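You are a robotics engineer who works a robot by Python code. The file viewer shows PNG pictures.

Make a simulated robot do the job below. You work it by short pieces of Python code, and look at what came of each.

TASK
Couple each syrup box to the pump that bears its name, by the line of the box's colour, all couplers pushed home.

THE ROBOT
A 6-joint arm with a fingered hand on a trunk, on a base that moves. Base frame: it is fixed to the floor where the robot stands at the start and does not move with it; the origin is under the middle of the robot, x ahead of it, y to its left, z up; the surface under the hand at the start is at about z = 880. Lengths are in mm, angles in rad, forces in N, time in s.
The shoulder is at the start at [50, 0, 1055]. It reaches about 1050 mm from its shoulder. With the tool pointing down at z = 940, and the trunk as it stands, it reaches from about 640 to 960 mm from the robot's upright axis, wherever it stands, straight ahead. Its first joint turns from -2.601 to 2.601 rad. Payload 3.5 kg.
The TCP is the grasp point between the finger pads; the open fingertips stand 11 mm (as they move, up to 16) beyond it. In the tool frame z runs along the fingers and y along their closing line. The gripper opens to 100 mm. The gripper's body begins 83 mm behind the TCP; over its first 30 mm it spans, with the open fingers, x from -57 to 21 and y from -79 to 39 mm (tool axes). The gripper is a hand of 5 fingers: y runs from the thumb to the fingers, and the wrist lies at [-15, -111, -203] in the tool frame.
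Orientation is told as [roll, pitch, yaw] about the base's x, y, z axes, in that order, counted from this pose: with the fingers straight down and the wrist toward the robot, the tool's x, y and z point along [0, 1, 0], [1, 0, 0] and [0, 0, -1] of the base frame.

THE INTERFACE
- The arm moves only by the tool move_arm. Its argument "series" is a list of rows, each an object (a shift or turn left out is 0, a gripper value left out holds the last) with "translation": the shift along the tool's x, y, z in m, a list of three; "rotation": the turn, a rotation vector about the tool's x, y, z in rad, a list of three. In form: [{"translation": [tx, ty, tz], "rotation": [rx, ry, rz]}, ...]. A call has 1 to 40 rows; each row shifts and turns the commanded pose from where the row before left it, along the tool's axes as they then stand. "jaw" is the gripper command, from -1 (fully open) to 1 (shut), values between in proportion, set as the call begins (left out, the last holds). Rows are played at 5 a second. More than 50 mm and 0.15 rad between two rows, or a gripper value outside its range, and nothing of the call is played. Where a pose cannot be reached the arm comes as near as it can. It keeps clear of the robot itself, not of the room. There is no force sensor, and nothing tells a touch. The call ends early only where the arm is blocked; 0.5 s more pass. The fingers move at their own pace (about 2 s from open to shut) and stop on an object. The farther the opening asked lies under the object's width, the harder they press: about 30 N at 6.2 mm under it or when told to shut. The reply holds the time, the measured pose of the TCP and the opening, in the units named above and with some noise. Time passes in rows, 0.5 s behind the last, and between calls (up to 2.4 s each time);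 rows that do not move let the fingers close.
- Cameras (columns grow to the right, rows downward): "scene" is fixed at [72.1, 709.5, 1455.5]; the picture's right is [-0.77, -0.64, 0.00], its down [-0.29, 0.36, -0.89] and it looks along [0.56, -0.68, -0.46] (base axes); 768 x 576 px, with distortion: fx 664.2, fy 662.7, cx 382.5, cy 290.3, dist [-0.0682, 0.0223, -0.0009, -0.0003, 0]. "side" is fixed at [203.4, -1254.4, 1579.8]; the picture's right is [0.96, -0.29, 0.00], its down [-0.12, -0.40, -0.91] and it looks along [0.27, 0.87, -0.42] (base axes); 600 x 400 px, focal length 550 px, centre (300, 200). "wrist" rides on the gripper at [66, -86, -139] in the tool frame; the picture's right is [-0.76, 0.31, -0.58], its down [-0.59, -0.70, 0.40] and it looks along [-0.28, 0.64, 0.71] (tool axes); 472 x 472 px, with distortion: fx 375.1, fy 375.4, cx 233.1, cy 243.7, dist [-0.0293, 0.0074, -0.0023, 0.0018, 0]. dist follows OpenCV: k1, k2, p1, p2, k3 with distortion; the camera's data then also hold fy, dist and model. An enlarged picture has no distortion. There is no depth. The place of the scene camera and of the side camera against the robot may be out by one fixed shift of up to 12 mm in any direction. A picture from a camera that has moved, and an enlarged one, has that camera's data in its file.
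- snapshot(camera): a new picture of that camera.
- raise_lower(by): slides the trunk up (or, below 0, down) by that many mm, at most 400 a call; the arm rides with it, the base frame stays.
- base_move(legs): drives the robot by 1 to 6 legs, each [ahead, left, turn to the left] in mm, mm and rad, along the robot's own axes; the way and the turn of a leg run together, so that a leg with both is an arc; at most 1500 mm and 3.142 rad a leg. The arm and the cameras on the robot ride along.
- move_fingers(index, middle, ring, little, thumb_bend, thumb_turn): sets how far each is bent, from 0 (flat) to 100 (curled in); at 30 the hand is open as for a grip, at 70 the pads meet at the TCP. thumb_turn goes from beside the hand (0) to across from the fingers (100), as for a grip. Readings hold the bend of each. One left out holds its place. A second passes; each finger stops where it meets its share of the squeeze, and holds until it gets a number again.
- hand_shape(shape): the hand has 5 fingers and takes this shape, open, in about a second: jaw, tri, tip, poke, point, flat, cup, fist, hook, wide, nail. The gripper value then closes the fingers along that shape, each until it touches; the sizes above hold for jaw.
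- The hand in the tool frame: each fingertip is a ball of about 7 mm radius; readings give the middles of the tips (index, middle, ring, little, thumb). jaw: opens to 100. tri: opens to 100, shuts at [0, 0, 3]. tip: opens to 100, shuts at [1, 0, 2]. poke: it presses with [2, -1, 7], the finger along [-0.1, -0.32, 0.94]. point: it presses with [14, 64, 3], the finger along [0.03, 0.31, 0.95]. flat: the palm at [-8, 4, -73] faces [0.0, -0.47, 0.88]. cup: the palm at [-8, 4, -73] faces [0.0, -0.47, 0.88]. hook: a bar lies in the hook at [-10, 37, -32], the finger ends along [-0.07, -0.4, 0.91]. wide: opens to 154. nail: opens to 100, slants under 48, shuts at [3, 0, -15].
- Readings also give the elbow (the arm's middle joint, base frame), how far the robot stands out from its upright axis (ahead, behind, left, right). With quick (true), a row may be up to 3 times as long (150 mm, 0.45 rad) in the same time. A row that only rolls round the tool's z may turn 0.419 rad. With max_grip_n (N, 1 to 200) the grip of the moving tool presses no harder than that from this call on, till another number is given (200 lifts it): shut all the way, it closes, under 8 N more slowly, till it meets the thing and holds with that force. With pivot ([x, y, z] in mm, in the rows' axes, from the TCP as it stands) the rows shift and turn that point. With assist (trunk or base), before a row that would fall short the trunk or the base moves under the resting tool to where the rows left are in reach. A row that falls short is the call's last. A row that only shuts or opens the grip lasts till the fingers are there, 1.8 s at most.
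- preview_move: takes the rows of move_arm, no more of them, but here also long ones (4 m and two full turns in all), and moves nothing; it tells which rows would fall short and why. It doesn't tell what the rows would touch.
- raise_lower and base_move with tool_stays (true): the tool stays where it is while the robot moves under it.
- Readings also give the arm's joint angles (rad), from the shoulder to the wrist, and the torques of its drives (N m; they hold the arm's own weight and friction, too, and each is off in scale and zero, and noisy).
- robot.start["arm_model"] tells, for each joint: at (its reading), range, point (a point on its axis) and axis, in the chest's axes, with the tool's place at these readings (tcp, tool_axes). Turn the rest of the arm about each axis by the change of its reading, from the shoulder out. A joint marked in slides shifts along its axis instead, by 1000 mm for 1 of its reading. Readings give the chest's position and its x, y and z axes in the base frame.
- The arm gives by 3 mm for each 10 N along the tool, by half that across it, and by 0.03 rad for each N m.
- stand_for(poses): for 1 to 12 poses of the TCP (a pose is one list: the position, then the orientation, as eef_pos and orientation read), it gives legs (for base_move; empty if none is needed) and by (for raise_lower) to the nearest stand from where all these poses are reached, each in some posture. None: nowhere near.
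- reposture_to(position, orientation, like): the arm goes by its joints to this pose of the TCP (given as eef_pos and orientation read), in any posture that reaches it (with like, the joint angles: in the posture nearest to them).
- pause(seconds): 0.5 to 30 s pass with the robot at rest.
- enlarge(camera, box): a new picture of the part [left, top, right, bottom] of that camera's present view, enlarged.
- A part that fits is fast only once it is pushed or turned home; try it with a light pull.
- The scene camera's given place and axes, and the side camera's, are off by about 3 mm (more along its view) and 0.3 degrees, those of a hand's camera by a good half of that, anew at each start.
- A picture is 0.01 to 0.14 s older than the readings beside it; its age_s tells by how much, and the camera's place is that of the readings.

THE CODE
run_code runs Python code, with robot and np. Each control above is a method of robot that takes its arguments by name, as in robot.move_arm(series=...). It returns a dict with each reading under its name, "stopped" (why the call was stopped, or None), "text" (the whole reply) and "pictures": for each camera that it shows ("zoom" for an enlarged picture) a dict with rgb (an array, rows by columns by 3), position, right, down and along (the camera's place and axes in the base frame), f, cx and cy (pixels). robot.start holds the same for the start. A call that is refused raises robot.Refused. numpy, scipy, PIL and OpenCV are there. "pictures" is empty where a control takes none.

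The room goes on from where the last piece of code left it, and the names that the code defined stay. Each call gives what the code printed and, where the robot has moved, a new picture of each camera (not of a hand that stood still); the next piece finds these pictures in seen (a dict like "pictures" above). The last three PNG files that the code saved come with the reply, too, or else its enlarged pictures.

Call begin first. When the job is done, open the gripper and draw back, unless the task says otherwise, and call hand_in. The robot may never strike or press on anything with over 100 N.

Request:
begin()

```text
The code runs in /workdir/runs/start0.
clock: 0.0
eef_pos: [558.7, 266.5, 1288.9]
orientation: [0.0, -0.001, 0.0]
grip_width: 100.0
shape: jaw
bend: [30.0, 30.0, 30.0, 30.0, 30.0, 98.0]
fingertips: [[5.8, 55.2, 0.0], [-10.6, 56.6, 4.0], [-28.7, 56.7, -0.2], [-42.6, 53.4, -21.0], [0.1, -58.2, 3.0]]
joint angles: [-0.562, 2.32, 0.0, 0.161, -0.332, -1.742, 0.408]
joint torques: [0.04, 10.75, -1.12, 18.95, -0.1, 0.7, 0.03]
elbow: [386.0, 212.5, 1422.1]
trunk travel left (down, up): [-550.0, 160.0]
robot x, y, heading: [-0.5, -3.6, -0.003]
stands out: [628.0, 310.0, 352.0, 310.0]
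chest position: [-1.4, 1.9, 1055.6]
chest axes: [[1.0, 0.0, 0.0009], [0.0, 1.0, -0.0012], [-0.0009, 0.0012, 1.0]]
at 0 s; pictures: scene, wrist, side
```

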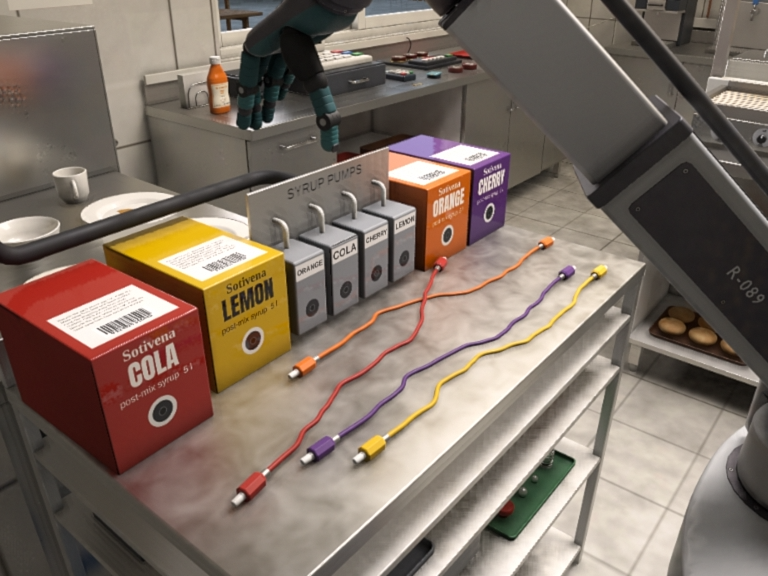

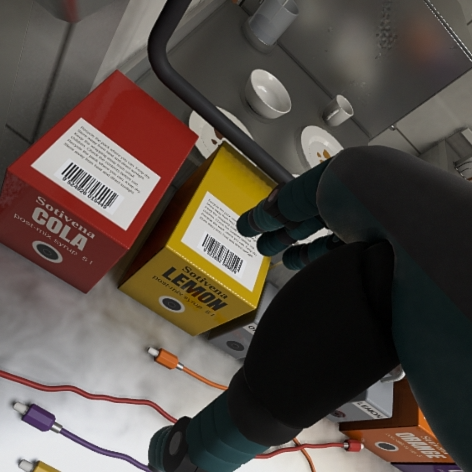

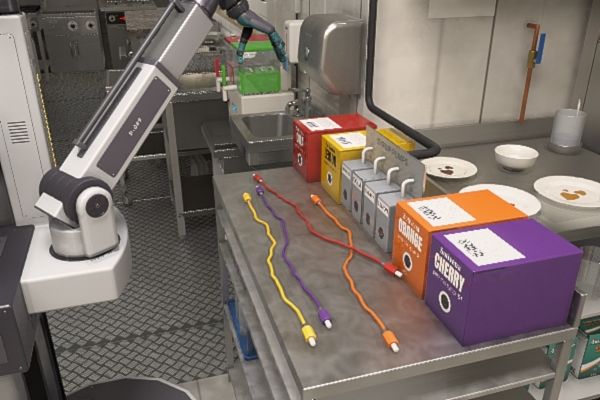

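```python
import json
for k,v in robot.start.items():
    if k not in('pictures',): print(k, v)
for k,p in robot.start['pictures'].items():
    print(k,{a:b for a,b in p.items() if a!='rgb'})
robot.enlarge(camera='scene',box=[260,170,460,350])
robot.enlarge(camera='scene',box=[200,320,420,520])
robot.enlarge(camera='scene',box=[410,190,630,330])
```

```text
stopped None
text clock: 0.0
eef_pos: [558.7, 266.5, 1288.9]
orientation: [0.0, -0.001, 0.0]
grip_width: 100.0
shape: jaw
bend: [30.0, 30.0, 30.0, 30.0, 30.0, 98.0]
fingertips: [[5.8, 55.2, 0.0], [-10.6, 56.6, 4.0], [-28.7, 56.7, -0.2], [-42.6, 53.4, -21.0], [0.1, -58.2, 3.0]]
joint angles: [-0.562, 2.32, 0.0, 0.161, -0.332, -1.742, 0.408]
joint torques: [0.04, 10.75, -1.12, 18.95, -0.1, 0.7, 0.03]
elbow: [386.0, 212.5, 1422.1]
trunk travel left (down, up): [-550.0, 160.0]
robot x, y, heading: [-0.5, -3.6, -0.003]
stands out: [628.0, 310.0, 352.0, 310.0]
chest position: [-1.4, 1.9, 1055.6]
chest axes: [[1.0, 0.0, 0.0009], [0.0, 1.0, -0.0012], [-0.0009, 0.0012, 1.0]]
clock 0.0
eef_pos [558.7, 266.5, 1288.9]
orientation [0.0, -0.001, 0.0]
grip_width 100.0
shape jaw
bend [30.0, 30.0, 30.0, 30.0, 30.0, 98.0]
fingertips [[5.8, 55.2, 0.0], [-10.6, 56.6, 4.0], [-28.7, 56.7, -0.2], [-42.6, 53.4, -21.0], [0.1, -58.2, 3.0]]
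joint angles [-0.562, 2.32, 0.0, 0.161, -0.332, -1.742, 0.408]
joint torques [0.04, 10.75, -1.12, 18.95, -0.1, 0.7, 0.03]
elbow [386.0, 212.5, 1422.1]
trunk travel left (down, up) [-550.0, 160.0]
robot x, y, heading [-0.5, -3.6, -0.003]
stands out [628.0, 310.0, 352.0, 310.0]
chest position [-1.4, 1.9, 1055.6]
chest axes [[1.0, 0.0, 0.0009], [0.0, 1.0, -0.0012], [-0.0009, 0.0012, 1.0]]
arm_model {'at': [-0.56235, 2.31884, 0.0, 0.16109, -0.33126, -1.74149, 0.40806], 'range': [[-2.56563, 2.56563], [0.66323, 2.40855], [0.0, 0.0], [0.0, 0.33161], [-2.86234, 2.86234], [-2.00713, 2.00713], [-3.00197, 3.00197]], 'point': [[50.9, -1.1, -129.7], [51.0, -1.3, 0.3], [274.5, 139.1, 245.1], [386.9, 209.7, 368.2], [386.9, 209.7, 368.2], [448.9, 248.7, 436.2], [488.0, 248.8, 384.2]], 'axis': [[-0.0009, 0.0012, -1.0], [0.5332, -0.846, -0.0015], [0.0, 0.0, 0.0], [0.6208, 0.39, 0.6801], [0.6208, 0.39, 0.6801], [0.3172, -0.9183, 0.2371], [0.601, 0.0013, -0.7992]], 'slides': [False, False, False, True, False, False, False], 'tcp': [560.0, 264.1, 233.2], 'tool_axes': [[-0.0001, 1.0, 0.0016], [1.0, 0.0001, -0.001], [-0.001, 0.0016, -1.0]]}
scene {'position': array([  72.1,  709.5, 1455.5]), 'right': array([-0.772 , -0.6356,  0.    ]), 'down': array([-0.2947,  0.3579, -0.8861]), 'along': array([ 0.5632, -0.6841, -0.4636]), 'f': 664.2, 'cx': 382.5, 'cy': 290.3, 'fy': 662.7, 'dist': array([-0.0682,  0.0223, -0.0009, -0.0003,  0.    ]), 'model': 'radial', 'age_s': 0.102}
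wrist {'position': array([ 470.6,  332.4, 1427.7]), 'right': array([ 0.3059, -0.7556,  0.5792]), 'down': array([-0.7015, -0.5902, -0.3994]), 'along': array([ 0.6435, -0.2841, -0.7107]), 'f': 375.1, 'cx': 233.1, 'cy': 243.7, 'fy': 375.4, 'dist': array([-0.0293,  0.0074, -0.0023,  0.0018,  0.    ]), 'model': 'radial', 'age_s': 0.056}
side {'position': array([  203.4, -1254.4,  1579.8]), 'right': array([ 0.9562, -0.2927,  0.    ]), 'down': array([-0.1235, -0.4034, -0.9067]), 'along': array([ 0.2654,  0.867 , -0.4218]), 'f': 549.5, 'cx': 300.0, 'cy': 200.0, 'age_s': 0.097}
at 0 s; pictures: 002_zoom.png, 003_zoom.png, 004_zoom.png
```

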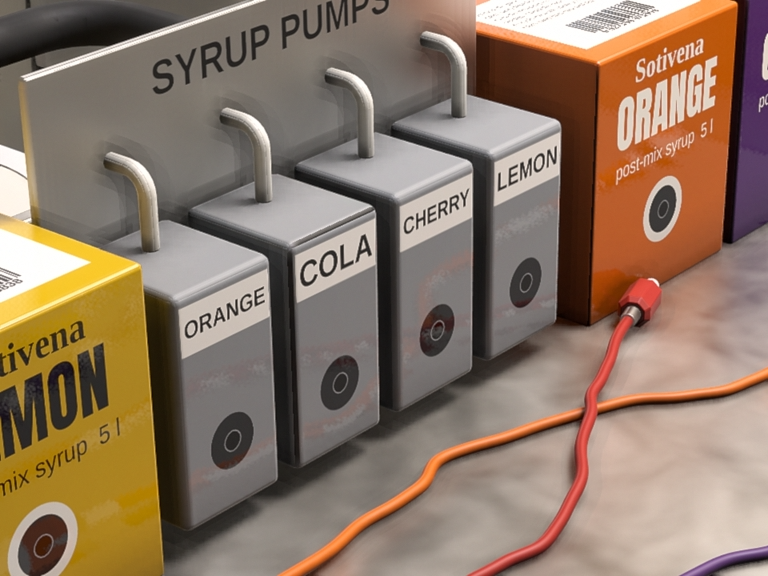

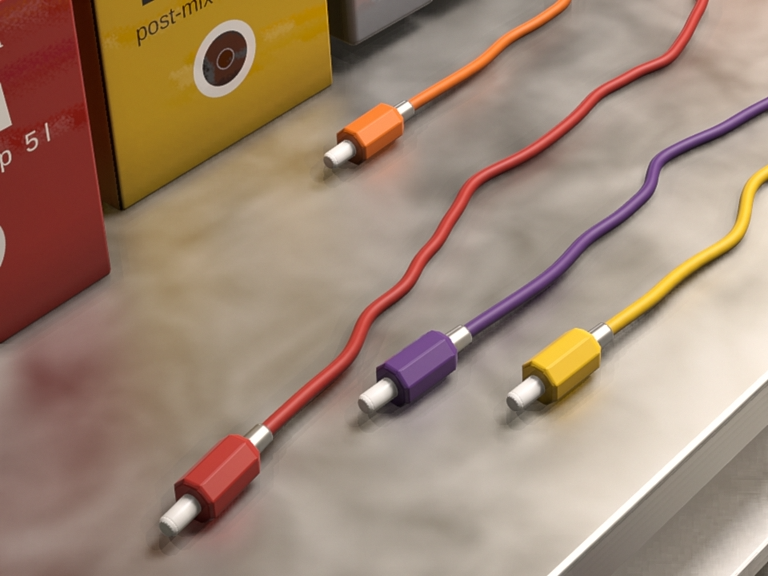

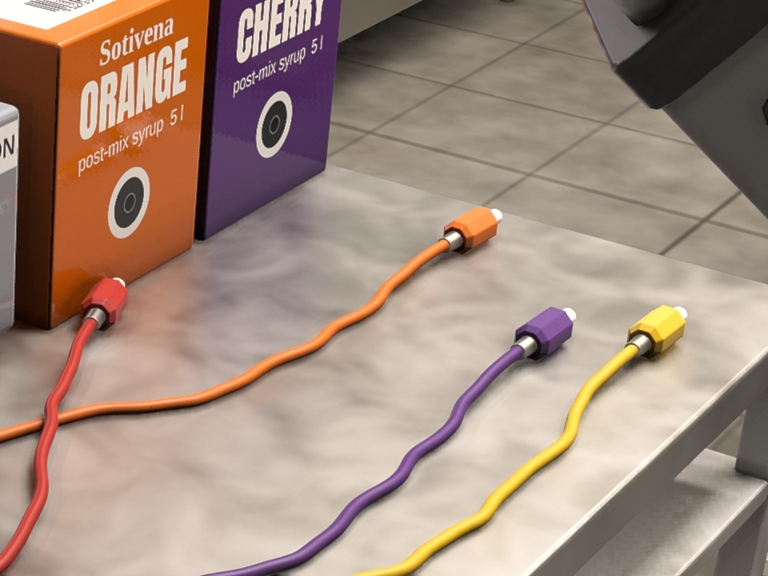

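```python
import cv2, os
from PIL import Image
from scipy.spatial.transform import Rotation as Rot
def ray(p,u,v):
    K=np.array([[p['f'],0,p['cx']],[0,p.get('fy',p['f']),p['cy']],[0,0,1.]])
    if 'dist' in p and p['dist'] is not None:
        x,y=cv2.undistortPoints(np.array([[[u,v]]],float),K,np.array(p['dist'],float))[0,0]
    else:
        x,y=(u-K[0,2])/K[0,0],(v-K[1,2])/K[1,1]
    d=x*np.array(p['right'])+y*np.array(p['down'])+np.array(p['along'])
    return np.array(p['position'],float), d/np.linalg.norm(d)
def proj(p,X):
    X=np.atleast_2d(np.array(X,float))-np.array(p['position'])
    C=np.stack([X@np.array(p['right']),X@np.array(p['down']),X@np.array(p['along'])],1)
    K=np.array([[p['f'],0,p['cx']],[0,p.get('fy',p['f']),p['cy']],[0,0,1.]])
    d=np.array(p['dist'],float) if 'dist' in p and p['dist'] is not None else np.zeros(5)
    return cv2.projectPoints(C,np.zeros(3),np.zeros(3),K,d)[0].reshape(-1,2).squeeze()
def onz(p,u,v,z):
    o,d=ray(p,u,v); return o+d*(z-o[2])/d[2]
def onplane(p,u,v,P0,n):
    o,d=ray(p,u,v); return o+d*((np.array(P0)-o)@n)/(d@n)
def tri(obs):
    A=np.zeros((3,3));b=np.zeros(3);rs=[]
    for p,u,v in obs:
        o,d=ray(p,u,v);M=np.eye(3)-np.outer(d,d);A+=M;b+=M@o;rs.append((o,M))
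    X=np.linalg.solve(A,b)
    return X,[round(float(np.linalg.norm(M@(X-o))),2) for o,M in rs]
np.set_printoptions(precision=3,suppress=True,linewidth=160)
def zoom(cam,box):
    return robot.enlarge(camera=cam,box=[int(b) for b in box])['pictures']['zoom']
Z={}
Z['s1']=zoom('side',[280,240,480,370])
Z['s2']=zoom('side',[320,140,440,260])
Z['s3']=zoom('side',[225,160,345,240])
for k in Z: print(k,{a:b for a,b in Z[k].items() if a!='rgb'},Z[k]['rgb'].shape)
print(os.listdir('.'))
```

```text
s1 {'position': array([  203.4, -1254.4,  1579.8]), 'right': array([ 0.956, -0.293,  0.   ]), 'down': array([-0.123, -0.403, -0.907]), 'along': array([ 0.265,  0.867, -0.422]), 'f': 1648.5, 'cx': 60.0, 'cy': -115.0, 'age_s': 0.097} (400, 600, 3)
s2 {'position': array([  203.4, -1254.4,  1579.8]), 'right': array([ 0.956, -0.293,  0.   ]), 'down': array([-0.123, -0.403, -0.907]), 'along': array([ 0.265,  0.867, -0.422]), 'f': 1831.7, 'cx': 33.3, 'cy': 200.0, 'age_s': 0.097} (400, 600, 3)
s3 {'position': array([  203.4, -1254.4,  1579.8]), 'right': array([ 0.956, -0.293,  0.   ]), 'down': array([-0.123, -0.403, -0.907]), 'along': array([ 0.265,  0.867, -0.422]), 'f': 2747.5, 'cx': 375.0, 'cy': 200.0, 'age_s': 0.097} (400, 600, 3)
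['now.json', '.link', '.new', '.mark', '.shown', 'printed.txt', 'pics']
at 0 s; pictures: 005_zoom.png, 006_zoom.png, 007_zoom.png
```

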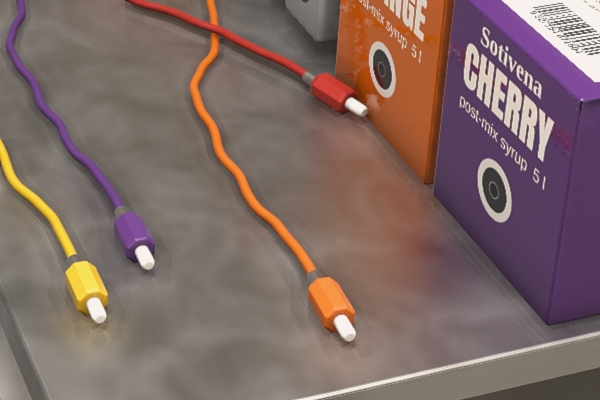

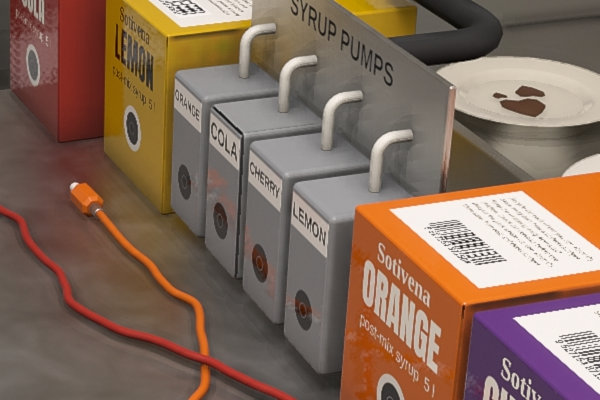

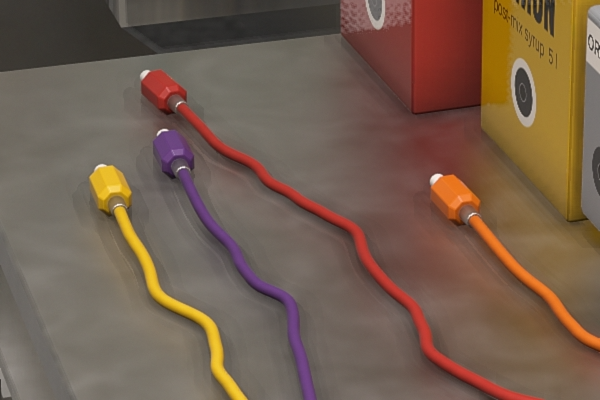

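```python
Z['c1']=zoom('scene',[260,170,460,350])
Z['c2']=zoom('scene',[200,320,420,520])
Z['c3']=zoom('scene',[410,190,630,330])
S=robot.start['pictures']
pts={
'pORANGE':[(Z['c1'],232,440),(Z['s2'],184,181)],
'pCOLA':[(Z['c1'],340,382),(Z['s2'],220,219)],
'pCHERRY':[(Z['c1'],436,330),(Z['s2'],260,263)],
'pLEMON':[(Z['c1'],525,283),(Z['s2'],303,310)],
'bCOLA':[(S['scene'],163,411),(Z['s2'],33,66)],
'bLEMON':[(Z['c2'],226,58),(Z['s3'],523,92)],
'bORANGE':[(Z['c3'],129,202),(Z['s1'],383,69)],
'bCHERRY':[(Z['c3'],275,124),(Z['s1'],494,190)],
'redL':[(Z['c2'],217,477),(Z['s3'],163,90)],
'purL':[(Z['c2'],417,367),(Z['s3'],174,153)],
'yelL':[(Z['c2'],562,365),(Z['s3'],110,188)],
'oraL':[(Z['c2'],370,133),(Z['s3'],455,198)],
'redR':[(Z['c3'],104,301),(Z['s1'],333,92)],
'oraR':[(Z['c3'],471,229),(Z['s1'],331,302)],
'purR':[(Z['c3'],544,332),(Z['s1'],134,235)],
'yelR':[(Z['c3'],657,331),(Z['s1'],87,287)],
'redLtip':[(Z['c2'],170,526),(Z['s3'],144,74)],
'yelRtip':[(Z['c3'],683,312),(Z['s1'],99,316)],
}
P0={}
for k,o in pts.items():
    X,r=tri(o);P0[k]=X;print(k,X.round(1),r)
```

```text
pORANGE [743.9  67.  938.8] [2.91, 2.91]
pCOLA [743.9 -13.1 939.4] [2.75, 2.75]
pCHERRY [744.8 -93.4 938.6] [3.34, 3.34]
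pLEMON [ 744.6 -173.4  938.7] [3.4, 3.4]
bCOLA [703.2 373.9 936.2] [2.6, 2.6]
bLEMON [741.6 191.4 938. ] [2.71, 2.71]
bORANGE [ 745.3 -314.3  939.4] [3.4, 3.4]
bCHERRY [ 744.9 -474.2  939.8] [3.8, 3.8]
redL [555.6 362.2 892.9] [1.83, 1.83]
purL [539.3 261.8 892.8] [1.66, 1.66]
yelL [490.3 220.6 893.6] [1.49, 1.49]
oraL [684.  147.8 893.9] [2.35, 2.35]
redR [ 729.3 -270.5  896.6] [4.18, 4.18]
oraR [ 618.1 -499.2  896. ] [3.25, 3.25]
purR [ 521.  -396.5  895.6] [3.11, 3.11]
yelR [ 473.8 -439.   895.1] [2.92, 2.92]
redLtip [549.5 391.8 893.1] [1.62, 1.62]
yelRtip [ 471.8 -469.6  896.1] [2.86, 2.86]
at 0 s; pictures: 008_zoom.png, 009_zoom.png, 010_zoom.png
```

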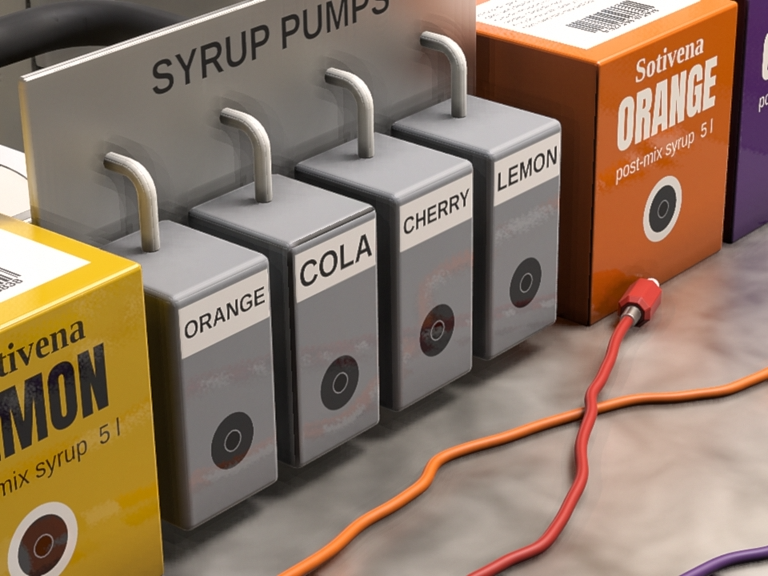

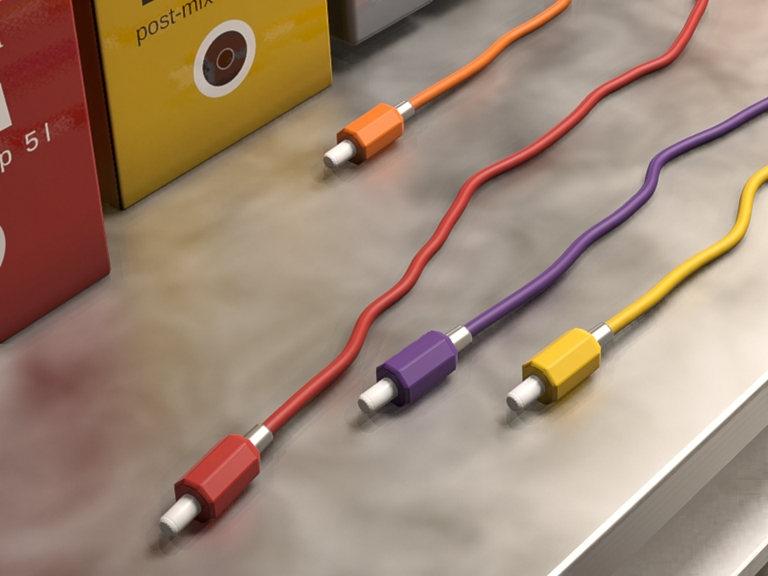

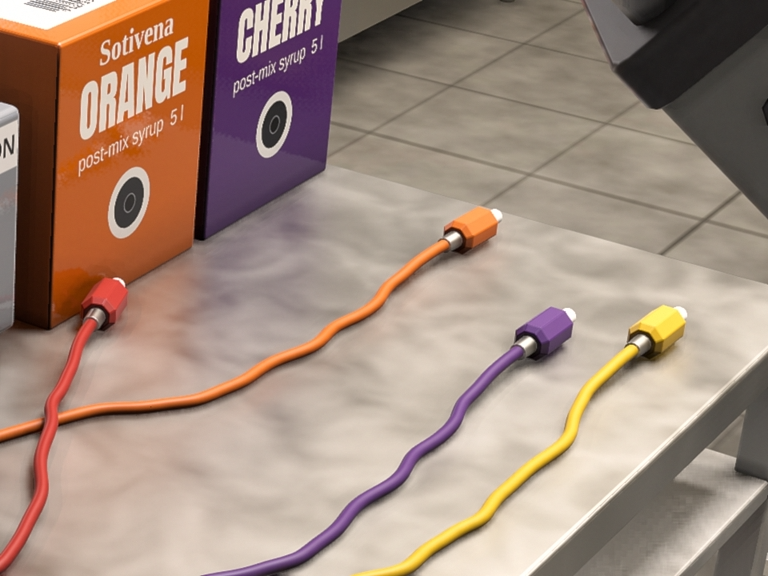

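```python
R0=np.array([[0,1,0],[1,0,0],[0,0,-1.]]).T  # columns tool x,y,z
def R_of(o): return Rot.from_euler('xyz',o).as_matrix()@R0
def o_of(R): return Rot.from_matrix(R@R0.T).as_euler('xyz')
last=robot.start
def show(r,keys=('eef_pos','orientation','grip_width','bend','fingertips','joint angles','stopped')):
    for k in keys: print(' ',k,r.get(k))
for sh in ['tri','tip']:
    r=robot.hand_shape(shape=sh); print(sh); show(r,('grip_width','bend','fingertips'))
    r=robot.move_arm(series=[{}],jaw=0.55); show(r,('grip_width','bend','fingertips'))
    print(r['pictures'].keys())
    a=zoom('scene',[200,0,400,160]); b=zoom('side',[200,0,320,80]); c=robot.snapshot(camera='wrist')['pictures']['wrist']
    im=Image.new('RGB',(768+600,880))
    im.paste(Image.fromarray(a['rgb']),(0,0)); im.paste(Image.fromarray(b['rgb']),(768,0)); im.paste(Image.fromarray(c['rgb']),(768,400))
    im.save(f'shape_{sh}.png')
print(r['text'])
```

```text
tri
  grip_width 99.8
  bend [31.0, 30.0, 90.0, 91.0, 29.0, 98.0]
  fingertips [[9.4, 55.2, 0.5], [-8.5, 56.8, 4.9], [-24.1, -15.3, -35.2], [-35.7, -14.4, -40.9], [0.1, -58.2, 3.0]]
  grip_width 21.2
  bend [62.0, 61.0, 94.0, 96.0, 62.0, 100.0]
  fingertips [[8.2, 17.9, 4.5], [-8.7, 18.3, 4.6], [-23.8, -17.0, -41.0], [-33.1, -16.3, -48.9], [-0.8, -18.5, 3.1]]
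dict_keys([])
tip
  grip_width 99.2
  bend [31.0, 89.0, 94.0, 96.0, 30.0, 99.0]
  fingertips [[0.6, 55.3, -0.2], [-8.8, -10.6, -27.3], [-23.8, -17.0, -41.0], [-33.1, -16.3, -48.9], [-0.1, -56.8, 2.9]]
  grip_width 15.7
  bend [69.0, 92.0, 95.0, 97.0, 63.0, 100.0]
  fingertips [[2.9, 8.2, 1.6], [-9.2, -12.1, -34.2], [-23.9, -17.3, -43.4], [-31.9, -15.8, -50.2], [0.9, -12.0, -0.6]]
dict_keys([])
clock: 7.0
eef_pos: [558.4, 265.9, 1286.8]
orientation: [-0.002, -0.001, 0.0]
grip_width: 15.7
shape: tip
bend: [69.0, 92.0, 95.0, 97.0, 63.0, 100.0]
fingertips: [[2.9, 8.2, 1.6], [-9.2, -12.1, -34.2], [-23.9, -17.3, -43.4], [-31.9, -15.8, -50.2], [0.9, -12.0, -0.6]]
joint angles: [-0.56, 2.318, 0.0, 0.161, -0.332, -1.74, 0.405]
joint torques: [-0.29, 10.32, -1.41, 18.81, -0.08, 0.63, 0.01]
elbow: [387.8, 213.2, 1422.6]
joints allow a turn about the tool's z of: [0.698, -1.396]
trunk travel left (down, up): [-550.0, 160.0]
robot x, y, heading: [-0.5, -3.6, -0.003]
stands out: [599.0, 310.0, 351.0, 310.0]
chest position: [-1.4, 1.9, 1055.6]
chest axes: [[1.0, 0.0, 0.0009], [0.0, 1.0, -0.0012], [-0.0009, 0.0012, 1.0]]
at 7 s; pictures: scene, wrist, side, shape_tri.png, shape_tip.png
```

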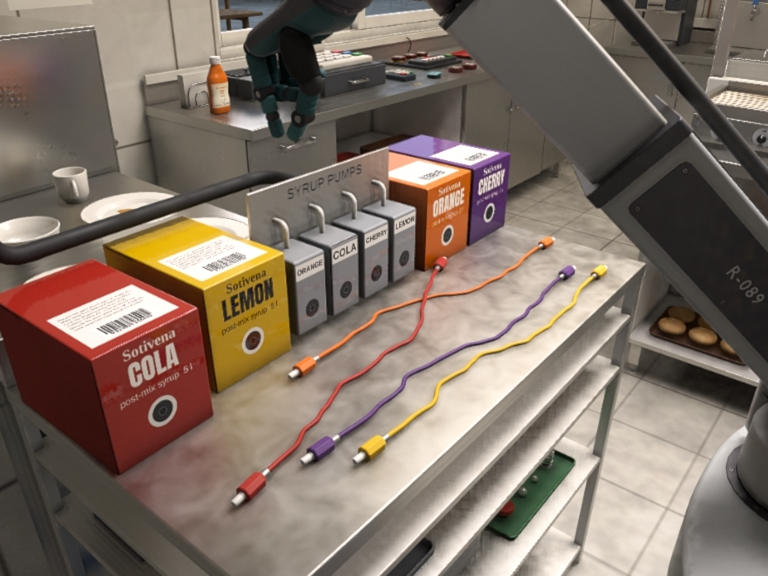

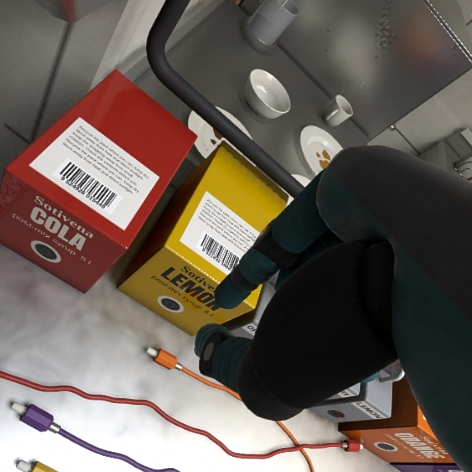

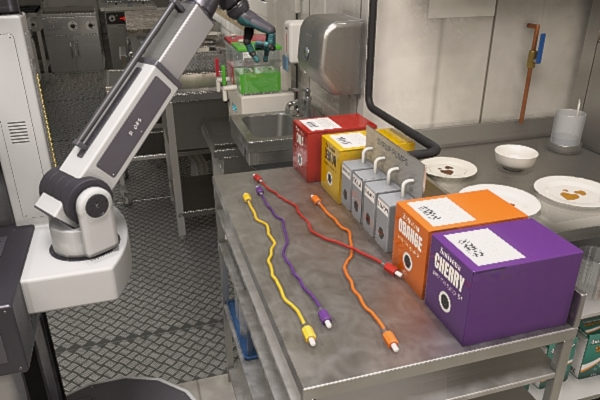

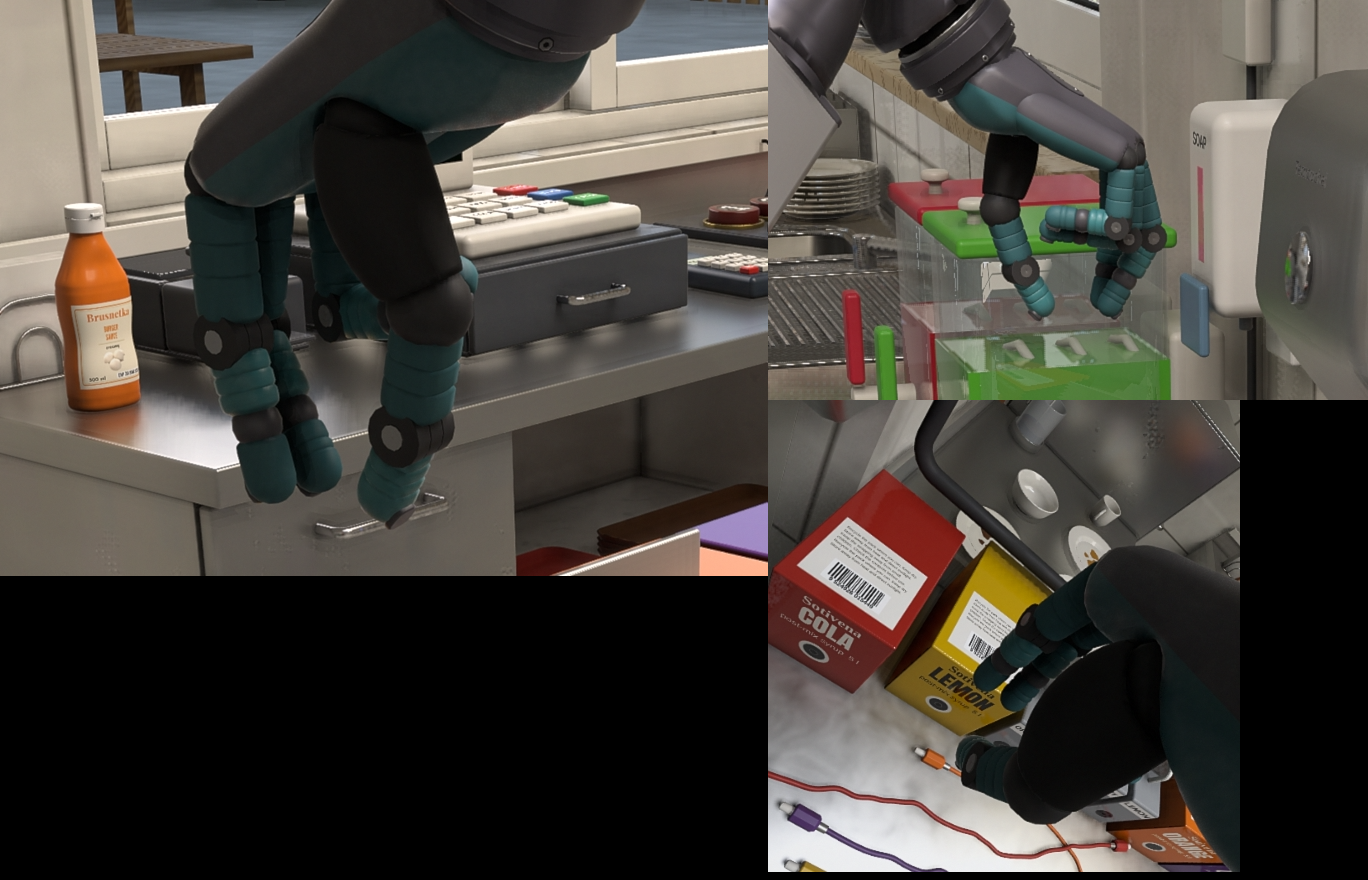

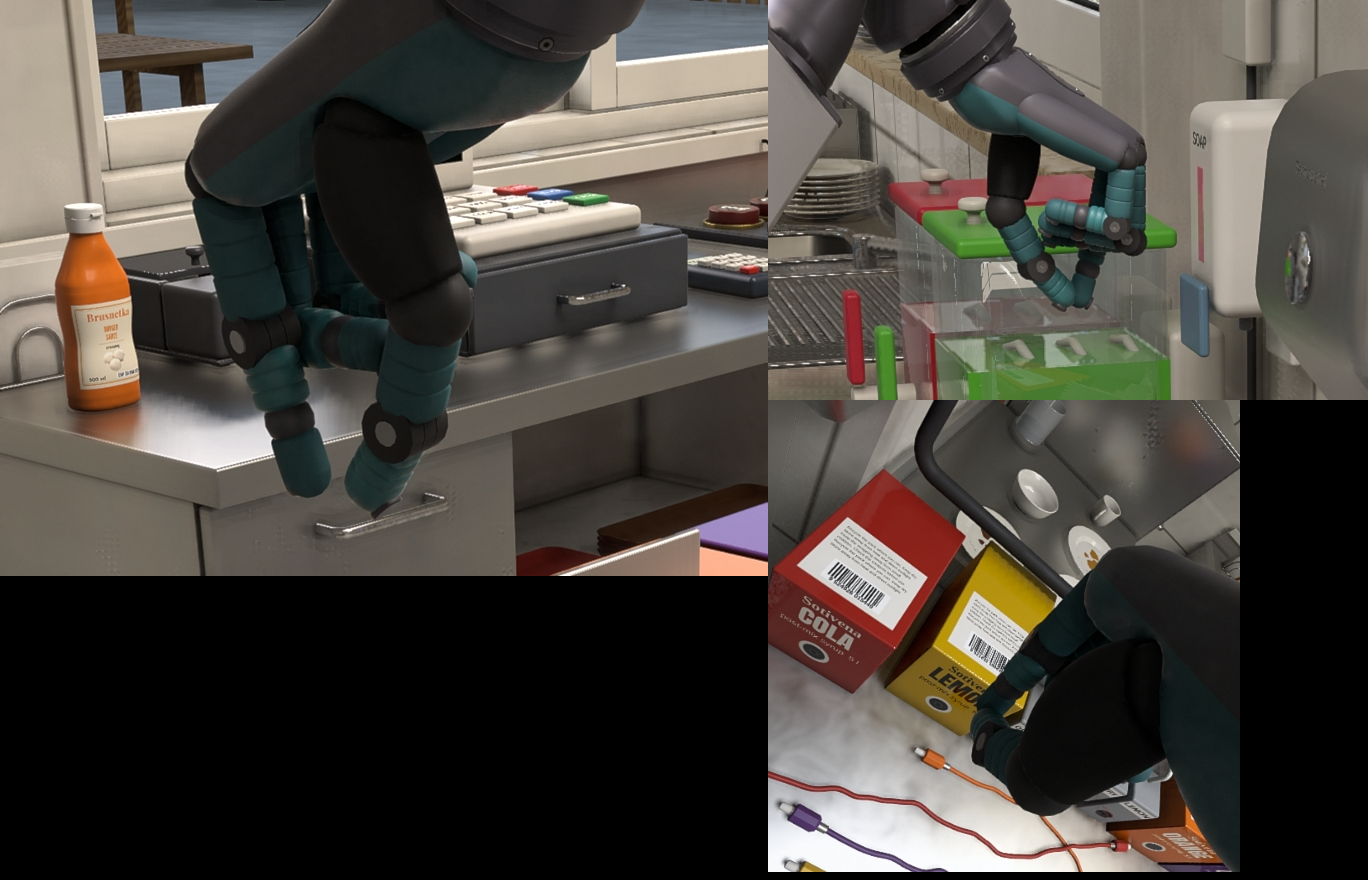

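```python
r=robot.hand_shape(shape='tri')
for i in range(6):
    r=robot.move_arm(series=[{}],jaw=0.2); print(r['clock'],r['eef_pos'],r['orientation'],r['grip_width'],r['joint angles'])
for i in range(5):
    r=robot.pause(seconds=0.5); print(r['clock'],r['eef_pos'],r['orientation'],r['grip_width'])
for i in range(3):
    r=robot.snapshot(camera='wrist'); print(r.keys(), r.get('eef_pos'), r['pictures']['wrist']['position'], r['pictures']['wrist']['along'])
# box corners
for nm,o in {'cola_tl':None}.items(): pass
sc=S['scene']
for nm,(u,v) in {'cola_bl':(119,474),'cola_br':(213,415),'lem_bl':(220,392),'lem_br':(291,348),'ora_bl':(424,272),'ora_br':(466,247),'ch_bl':(469,245),'ch_br':(504,225),'tab_fr':(645,264),'tab_f':(330,555)}.items():
    print(nm,onz(sc,u,v,883).round(0))
print(tri([(Z['c1'],598,62),(Z['s2'],355,208)]), tri([(Z['c1'],142,264),(Z['s2'],168,37)]), tri([(Z['c1'],22,78),(Z['s2'],252,-50)]))
```

```text
10.0 [558.4, 265.9, 1286.8] [-0.002, -0.001, 0.0] 40.3 [-0.56, 2.318, 0.0, 0.161, -0.332, -1.74, 0.405]
10.3 [558.4, 265.9, 1286.8] [-0.002, -0.001, 0.0] 39.6 [-0.56, 2.318, 0.0, 0.161, -0.332, -1.74, 0.405]
10.6 [558.4, 265.9, 1286.8] [-0.002, -0.001, 0.0] 39.6 [-0.56, 2.32, 0.0, 0.161, -0.332, -1.74, 0.405]
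10.9 [558.4, 265.9, 1286.8] [-0.002, -0.001, 0.0] 39.6 [-0.56, 2.318, 0.0, 0.161, -0.332, -1.74, 0.405]
11.2 [558.4, 265.9, 1286.8] [-0.002, -0.001, 0.0] 39.6 [-0.56, 2.32, 0.0, 0.161, -0.332, -1.74, 0.405]
11.5 [558.4, 265.9, 1286.8] [-0.002, -0.001, 0.0] 39.6 [-0.56, 2.318, 0.0, 0.161, -0.332, -1.74, 0.405]
12.0 [558.4, 265.9, 1286.8] [-0.002, -0.001, 0.0] 39.6
12.5 [558.4, 265.9, 1286.8] [-0.002, -0.001, 0.0] 39.6
13.0 [558.4, 265.9, 1286.8] [-0.002, -0.001, 0.0] 39.6
13.6 [558.4, 265.9, 1286.8] [-0.002, -0.001, 0.0] 39.6
14.1 [558.4, 265.9, 1286.8] [-0.002, -0.001, 0.0] 39.6
dict_keys(['stopped', 'text', 'taken', 'pictures']) None [ 471.5  330.6 1427.2] [ 0.643 -0.285 -0.711]
dict_keys(['stopped', 'text', 'taken', 'pictures']) None [ 471.5  330.6 1427.2] [ 0.643 -0.285 -0.711]
dict_keys(['stopped', 'text', 'taken', 'pictures']) None [ 471.5  330.6 1427.2] [ 0.643 -0.285 -0.711]
cola_bl [707. 447. 883.]
cola_br [712. 299. 883.]
lem_bl [747. 259. 883.]
lem_br [754. 111. 883.]
ora_bl [ 754. -247.  883.]
ora_br [ 757. -402.  883.]
ch_bl [ 758. -415.  883.]
ch_br [ 758. -563.  883.]
tab_fr [ 429. -564.  883.]
tab_f [424. 369. 883.]
(array([ 745.189, -240.353, 1053.147]), [4.57, 4.57]) (array([ 744.596,  116.872, 1051.937]), [3.34, 3.34]) (array([ 817.999,  116.484, 1123.563]), [4.76, 4.76])
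at 14 s; pictures: scene, wrist, side
```

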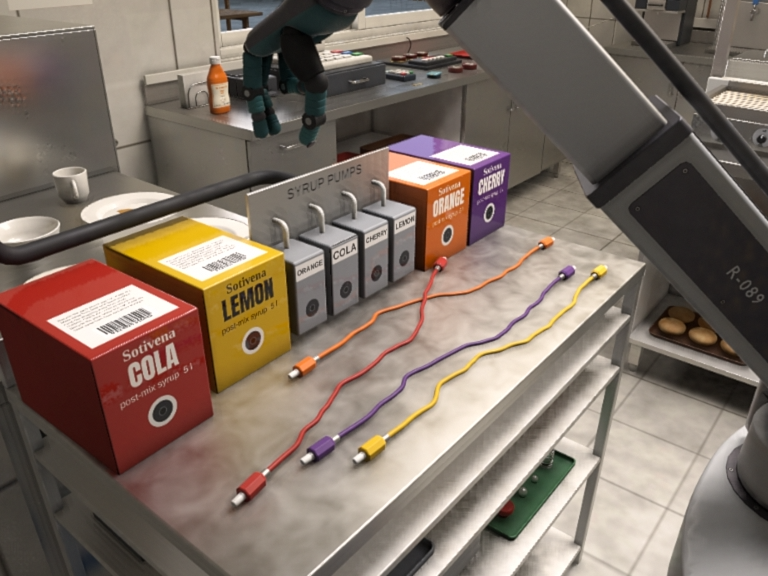

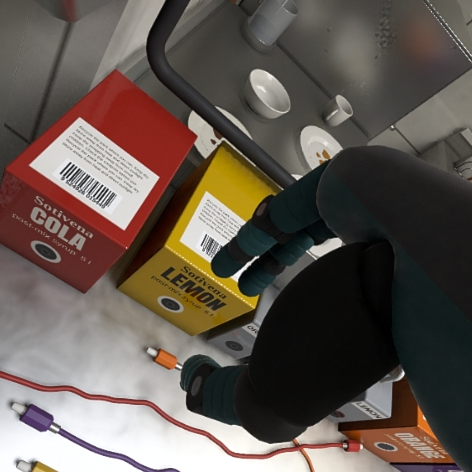

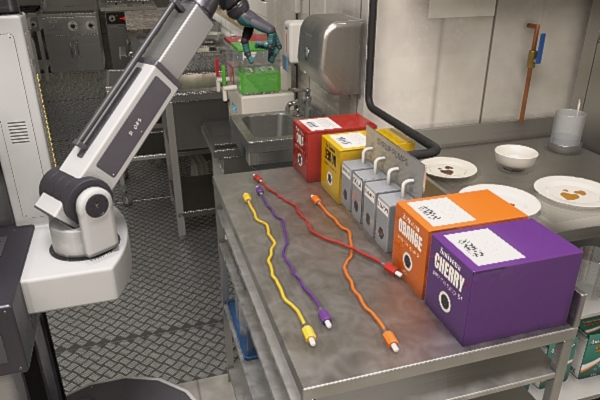

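```python
from scipy.optimize import least_squares
AM=robot.start['arm_model']
def fk(q):
    R=np.eye(3);t=np.zeros(3)
    for i in range(7):
        ax=np.array(AM['axis'][i]);d=q[i]-AM['at'][i]
        if np.linalg.norm(ax)<.5: continue
        ax=ax/np.linalg.norm(ax)
        if AM['slides'][i]: Ri=np.eye(3);ti=ax*d*1000
        else:
            Ri=Rot.from_rotvec(ax*d).as_matrix();p=np.array(AM['point'][i]);ti=p-Ri@p
        t=R@ti+t;R=R@Ri
    return R@np.array(AM['tcp'])+t, R@np.array(AM['tool_axes']).T
RG=np.array(AM['range'])
def ik(p,R,base=(0,0,0),cz=1055.6,q0=None):
    Rb=Rot.from_euler('z',base[2]).as_matrix()
    pc=Rb.T@(np.array(p)-np.array([base[0]-1,base[1]+5,cz]));Rc=Rb.T@R
    idx=[0,1,3,4,5,6]
    if q0 is None:
        w=pc+Rc@np.array([-15,-111,-203.])-np.array([51,-1,0])
        q0=np.array([-np.arctan2(w[1],w[0]),1.571+np.arctan2(w[2],np.hypot(w[0],w[1])),0,(np.linalg.norm(w)-480)/1000,0,-1.2,0])
    def f(x):
        q=np.zeros(7);q[idx]=x;pp,RR=fk(q)
        return np.r_[(pp-pc)/200,Rot.from_matrix(RR@Rc.T).as_rotvec()]
    s=least_squares(f,np.array(q0)[idx]);q=np.zeros(7);q[idx]=s.x
    return q
def ok(q):
    m=np.minimum(q-RG[:,0],RG[:,1]-q); m[3]*=4; m[2]=9
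    return round(float(m.min()),2)
def Rgrip(az,tilt):
    # stem azimuth az (deg, 0=+x), hand leaned back by tilt
    a=np.radians(az);t=np.radians(tilt)
    s=np.array([np.cos(a),np.sin(a),0]);up=np.array([0,0,1.])
    x=s*np.cos(t)+up*np.sin(t);z=s*np.sin(t)-up*np.cos(t)
    return np.stack([x,np.cross(z,x),z],1)
T=20
poses={'redL':([556,362,895],100),'purL':([539,262,895],90),'yelL':([490,220,895],90),'oraL':([684,148,895],90),
'redR':([650,-150,895],-75),'oraR':([618,-499,895],-90),'purR':([521,-396,895],-90),'yelR':([474,-439,895],-90)}
for k in ['pORANGE','pCOLA','pCHERRY','pLEMON','bCOLA','bLEMON','bORANGE','bCHERRY']:
    poses[k]=(P0[k]-[25,0,0],0)
for base,cz in [((0,0,0),1055),((0,0,0),1200),((-120,0,0),1055),((-120,0,0),1200),((0,0,0),800)]:
    print(base,cz)
    for k,(p,az) in poses.items():
        q=ik(p,Rgrip(az,T),base,cz);print('  ',k,q.round(2),ok(q))
```

```text
(0, 0, 0) 1055
   redL [-0.56  1.62  0.    0.01  0.03 -0.9   0.49] 0.02
   purL [-0.43  1.63  0.   -0.06 -0.01 -0.91  0.55] -0.25
   yelL [-0.38  1.64  0.   -0.12  0.03 -0.92  0.49] -0.5
   oraL [-0.12  1.62  0.    0.05  0.25 -0.94  0.16] 0.19
   redR [ 0.06  1.61  0.    0.21 -0.55 -2.11  2.77] -0.1
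   oraR [ 0.55  1.6   0.    0.32 -0.64 -1.97  2.56] 0.03
   purR [ 0.5   1.61  0.    0.18 -0.62 -2.01  2.61] -0.0
   yelR [ 0.59  1.61  0.    0.17 -0.65 -1.96  2.52] 0.05
   pORANGE [-0.29  1.68  0.    0.13 -0.72 -1.57  1.94] 0.44
   pCOLA [-0.16  1.69  0.    0.12 -0.7  -1.49  1.84] 0.47
   pCHERRY [-0.02  1.69  0.    0.11 -0.67 -1.4   1.73] 0.44
   pLEMON [ 0.11  1.69  0.    0.11 -0.63 -1.32  1.62] 0.46
   bCOLA [-0.72  1.66  0.    0.25 -0.72 -1.84  2.28] 0.17
   bLEMON [-0.47  1.67  0.    0.18 -0.73 -1.68  2.08] 0.33
   bORANGE [ 0.34  1.68  0.    0.15 -0.54 -1.19  1.43] 0.58
   bCHERRY [ 0.56  1.67  0.    0.22 -0.43 -1.08  1.22] 0.47
(0, 0, 0) 1200
   redL [-0.56  1.33  0.    0.02  0.05 -0.61  0.47] 0.08
   purL [-0.43  1.29  0.   -0.05 -0.01 -0.57  0.56] -0.19
   yelL [-0.38  1.25  0.   -0.11  0.05 -0.52  0.46] -0.42
   oraL [-0.12  1.35  0.    0.06  0.33 -0.68  0.05] 0.24
   redR [ 0.06  1.4   0.    0.22 -0.5  -1.92  2.89] 0.08
   oraR [ 0.55  1.42  0.    0.33 -0.6  -1.83  2.67] 0.02
   purR [ 0.5   1.39  0.    0.19 -0.58 -1.83  2.74] 0.17
   yelR [ 0.59  1.39  0.    0.18 -0.61 -1.78  2.66] 0.23
   pORANGE [-0.29  1.45  0.    0.14 -0.73 -1.39  2.09] 0.54
   pCOLA [-0.16  1.45  0.    0.12 -0.72 -1.3   2.  ] 0.47
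   pCHERRY [-0.02  1.44  0.    0.11 -0.71 -1.21  1.89] 0.45
   pLEMON [ 0.11  1.44  0.    0.11 -0.68 -1.12  1.78] 0.46
   bCOLA [-0.72  1.46  0.    0.25 -0.69 -1.68  2.41] 0.32
   bLEMON [-0.47  1.45  0.    0.18 -0.72 -1.51  2.23] 0.49
   bORANGE [ 0.34  1.45  0.    0.15 -0.61 -0.99  1.57] 0.59
   bCHERRY [ 0.56  1.46  0.    0.22 -0.49 -0.89  1.33] 0.46
(-120, 0, 0) 1055
   redL [-0.45  1.61  0.    0.11  0.13 -0.9   0.35] 0.44
   purL [-0.34  1.62  0.    0.05  0.07 -0.9   0.43] 0.19
   yelL [-0.29  1.63  0.   -0.01  0.11 -0.91  0.37] -0.05
   oraL [-0.09  1.61  0.    0.17  0.27 -0.93  0.13] 0.66
   redR [ 0.05  1.6   0.    0.33 -0.55 -2.11  2.78] -0.1
   oraR [ 0.48  1.6   0.    0.42 -0.62 -2.01  2.63] -0.37
   purR [ 0.42  1.6   0.    0.29 -0.59 -2.05  2.68] -0.04
   yelR [ 0.5   1.61  0.    0.27 -0.62 -2.01  2.61] 0.0
   pORANGE [-0.24  1.67  0.    0.25 -0.71 -1.52  1.91] 0.33
   pCOLA [-0.13  1.67  0.    0.24 -0.69 -1.45  1.83] 0.39
   pCHERRY [-0.02  1.67  0.    0.23 -0.67 -1.38  1.74] 0.41
   pLEMON [ 0.09  1.67  0.    0.23 -0.64 -1.31  1.65] 0.4
   bCOLA [-0.63  1.65  0.    0.34 -0.72 -1.76  2.21] -0.05
   bLEMON [-0.4   1.66  0.    0.29 -0.72 -1.62  2.04] 0.18
   bORANGE [ 0.28  1.67  0.    0.26 -0.57 -1.2   1.49] 0.29
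   bCHERRY [ 0.48  1.66  0.    0.32 -0.48 -1.1   1.31] 0.05
(-120, 0, 0) 1200
   redL [-0.45  1.37  0.    0.12  0.16 -0.66  0.3 ] 0.49
   purL [-0.34  1.35  0.    0.06  0.1  -0.63  0.4 ] 0.24
   yelL [-0.29  1.32  0.    0.    0.16 -0.61  0.31] 0.01
   oraL [-0.09  1.39  0.    0.18  0.33 -0.72  0.04] 0.62
   redR [ 0.06  1.42  0.    0.34 -0.5  -1.95  2.88] -0.02
   oraR [ 0.48  1.44  0.    0.43 -0.58 -1.88  2.72] -0.4
   purR [ 0.42  1.42  0.    0.3  -0.55 -1.89  2.79] 0.11
   yelR [ 0.5   1.41  0.    0.28 -0.58 -1.85  2.72] 0.16
   pORANGE [-0.24  1.47  0.    0.25 -0.73 -1.37  2.05] 0.32
   pCOLA [-0.13  1.47  0.    0.24 -0.72 -1.3   1.96] 0.38
   pCHERRY [-0.02  1.46  0.    0.23 -0.7  -1.22  1.87] 0.4
   pLEMON [ 0.09  1.46  0.    0.23 -0.68 -1.15  1.78] 0.39
   bCOLA [-0.63  1.48  0.    0.34 -0.71 -1.63  2.33] -0.05
   bLEMON [-0.4   1.47  0.    0.29 -0.73 -1.48  2.16] 0.17
   bORANGE [ 0.28  1.47  0.    0.26 -0.62 -1.04  1.61] 0.29
   bCHERRY [ 0.48  1.48  0.    0.32 -0.53 -0.94  1.41] 0.05
(0, 0, 0) 800
   redL [-0.56  2.1   0.    0.08  0.03 -1.37  0.51] 0.31
   purL [-0.43  2.16  0.    0.02 -0.01 -1.44  0.55] 0.09
   yelL [-0.38  2.24  0.   -0.03  0.03 -1.52  0.51] -0.11
   oraL [-0.12  2.06  0.    0.12  0.21 -1.37  0.27] 0.35
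   redR [ 0.06  1.96  0.    0.26 -0.72 -2.39  2.5 ] -0.38
   oraR [ 0.55  1.91  0.    0.37 -0.75 -2.21  2.34] -0.2
   purR [ 0.5   1.97  0.    0.24 -0.78 -2.29  2.33] -0.28
   yelR [ 0.59  1.98  0.    0.22 -0.8  -2.24  2.24] -0.23
   pORANGE [-0.29  2.06  0.    0.21 -0.75 -1.85  1.69] 0.16
   pCOLA [-0.16  2.07  0.    0.2  -0.71 -1.78  1.59] 0.23
   pCHERRY [-0.02  2.08  0.    0.19 -0.66 -1.71  1.49] 0.3
   pLEMON [ 0.11  2.07  0.    0.19 -0.61 -1.64  1.4 ] 0.33
   bCOLA [-0.72  1.99  0.    0.32 -0.81 -2.07  2.04] -0.07
   bLEMON [-0.47  2.03  0.    0.25 -0.79 -1.94  1.83] 0.07
   bORANGE [ 0.34  2.05  0.    0.22 -0.5  -1.51  1.24] 0.36
   bCHERRY [ 0.56  2.01  0.    0.28 -0.38 -1.39  1.08] 0.19
at 14 s; pictures: none, as the robot has not moved
```

```python
def upd(r):
    global last
    if r.get('eef_pos') is not None: last=r
    if r.get('stopped'): print('STOPPED:',r['stopped'])
    return r
def cur(): return np.array(last['eef_pos'],float),R_of(last['orientation'])
def rows_between(p0,Ra,p1,Rb,step=30,rstep=0.1,ease=True):
    rv=Rot.from_matrix(Ra.T@Rb).as_rotvec()
    n=max(1,int(np.ceil(np.linalg.norm(p1-p0)/step)),int(np.ceil(np.linalg.norm(rv)/rstep)))
    ss=list(np.arange(1,n+1)/n)
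    if ease and n>=2:
        ss=[0.35/n]+ss[:-1]+[1-0.35/n,1.]
    rows=[];pp=p0;RR=Ra
    for s in ss:
        p=p0+(p1-p0)*s;R=Ra@Rot.from_rotvec(rv*s).as_matrix()
        rows.append({'translation':list(map(float,RR.T@(p-pp)/1000)),'rotation':list(map(float,Rot.from_matrix(RR.T@R).as_rotvec()))})
        pp,RR=p,R
    return rows
def play(rows,**kw):
    r=None
    for i in range(0,len(rows),40):
        r=upd(robot.move_arm(series=rows[i:i+40],**kw))
        if r.get('stopped'): print(r['text']); break
    return r
def path(wps,step=30,rstep=0.1,**kw):
    p0,Ra=cur();rows=[]
    for p,R in wps:
        p=np.array(p,float);R=Ra if R is None else R
        rows+=rows_between(p0,Ra,p,R,step,rstep);p0,Ra=p,R
    r=play(rows,**kw)
    pe,Re=cur()
    print('at',pe,'err',(pe-p0).round(1),'rot err',np.degrees(Rot.from_matrix(Re@Ra.T).as_rotvec()).round(2),'q',last['joint angles'],'w',last['grip_width'])
    return r
def goto(p,R=None,**kw): return path([(p,R)],**kw)
def rel(d,rv=(0,0,0),about=None,**kw):
    p,R=cur();Q=Rot.from_rotvec(np.radians(rv)).as_matrix()
    c=p if about is None else np.array(about)
    return goto(c+Q@(p-c)+np.array(d,float),Q@R,**kw)
def snap(cam): return robot.snapshot(camera=cam)['pictures'][cam]
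def mosaic(ims,name,cols=None):
    ims=[i['rgb'] if isinstance(i,dict) else i for i in ims]
    cols=cols or len(ims);w=max(i.shape[1] for i in ims);h=max(i.shape[0] for i in ims)
    M=np.zeros((h*((len(ims)+cols-1)//cols),w*cols,3),np.uint8)
    for k,i in enumerate(ims): M[(k//cols)*h:(k//cols)*h+i.shape[0],(k%cols)*w:(k%cols)*w+i.shape[1]]=i
    Image.fromarray(M).save(name)
r=upd(robot.raise_lower(by=140,tool_stays=True)); print(r['text'])
r=path([([600,330,1150],Rgrip(0,20)),([600,360,1010],None)])
print(r['text'])
```

```text
clock: 16.6
eef_pos: [558.7, 265.5, 1286.3]
orientation: [-0.002, -0.001, 0.0]
grip_width: 39.6
shape: tri
bend: [54.0, 54.0, 94.0, 96.0, 54.0, 100.0]
fingertips: [[8.9, 27.2, 3.6], [-9.0, 27.0, 3.7], [-23.2, -17.3, -40.5], [-33.3, -15.4, -48.3], [-0.8, -27.9, 2.8]]
joint angles: [-0.559, 2.135, 0.0, 0.077, -0.325, -1.566, 0.464]
joint torques: [-0.02, 9.96, -0.95, 14.49, -0.09, 0.72, 0.09]
elbow: [375.3, 205.1, 1440.5]
trunk travel left (down, up): [-690.0, 20.0]
robot x, y, heading: [-0.5, -3.6, -0.003]
stands out: [619.0, 310.0, 350.0, 310.0]
chest position: [-0.3, 1.9, 1192.0]
chest axes: [[1.0, 0.0, 0.0009], [0.0, 1.0, -0.0012], [-0.0009, 0.0012, 1.0]]
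at [ 599.5  360.3 1011.2] err [-0.5  0.3  1.2] rot err [-0.06 -0.23  0.16] q [-0.789, 1.578, 0.0, 0.182, -0.691, -1.81, 2.388] w 39.6
clock: 22.2
eef_pos: [599.5, 360.3, 1011.2]
orientation: [0.353, -0.001, -1.568]
grip_width: 39.6
shape: tri
bend: [54.0, 54.0, 94.0, 96.0, 54.0, 100.0]
fingertips: [[8.9, 27.2, 3.6], [-9.0, 27.0, 3.7], [-23.2, -17.3, -40.5], [-33.3, -15.4, -48.3], [-0.8, -27.9, 2.8]]
joint angles: [-0.789, 1.578, 0.0, 0.182, -0.691, -1.81, 2.388]
joint torques: [0.57, 14.92, -1.26, 0.83, -0.61, -0.29, 0.0]
elbow: [444.9, 401.9, 1196.7]
joints allow a turn about the tool's z of: [0.698, -5.236]
trunk travel left (down, up): [-690.0, 20.0]
robot x, y, heading: [-0.5, -3.6, -0.003]
stands out: [627.0, 310.0, 536.0, 310.0]
chest position: [-1.0, 1.8, 1193.1]
chest axes: [[1.0, 0.0, 0.0008], [0.0, 1.0, -0.0017], [-0.0008, 0.0017, 1.0]]
at 22 s; pictures: scene, wrist, side
```

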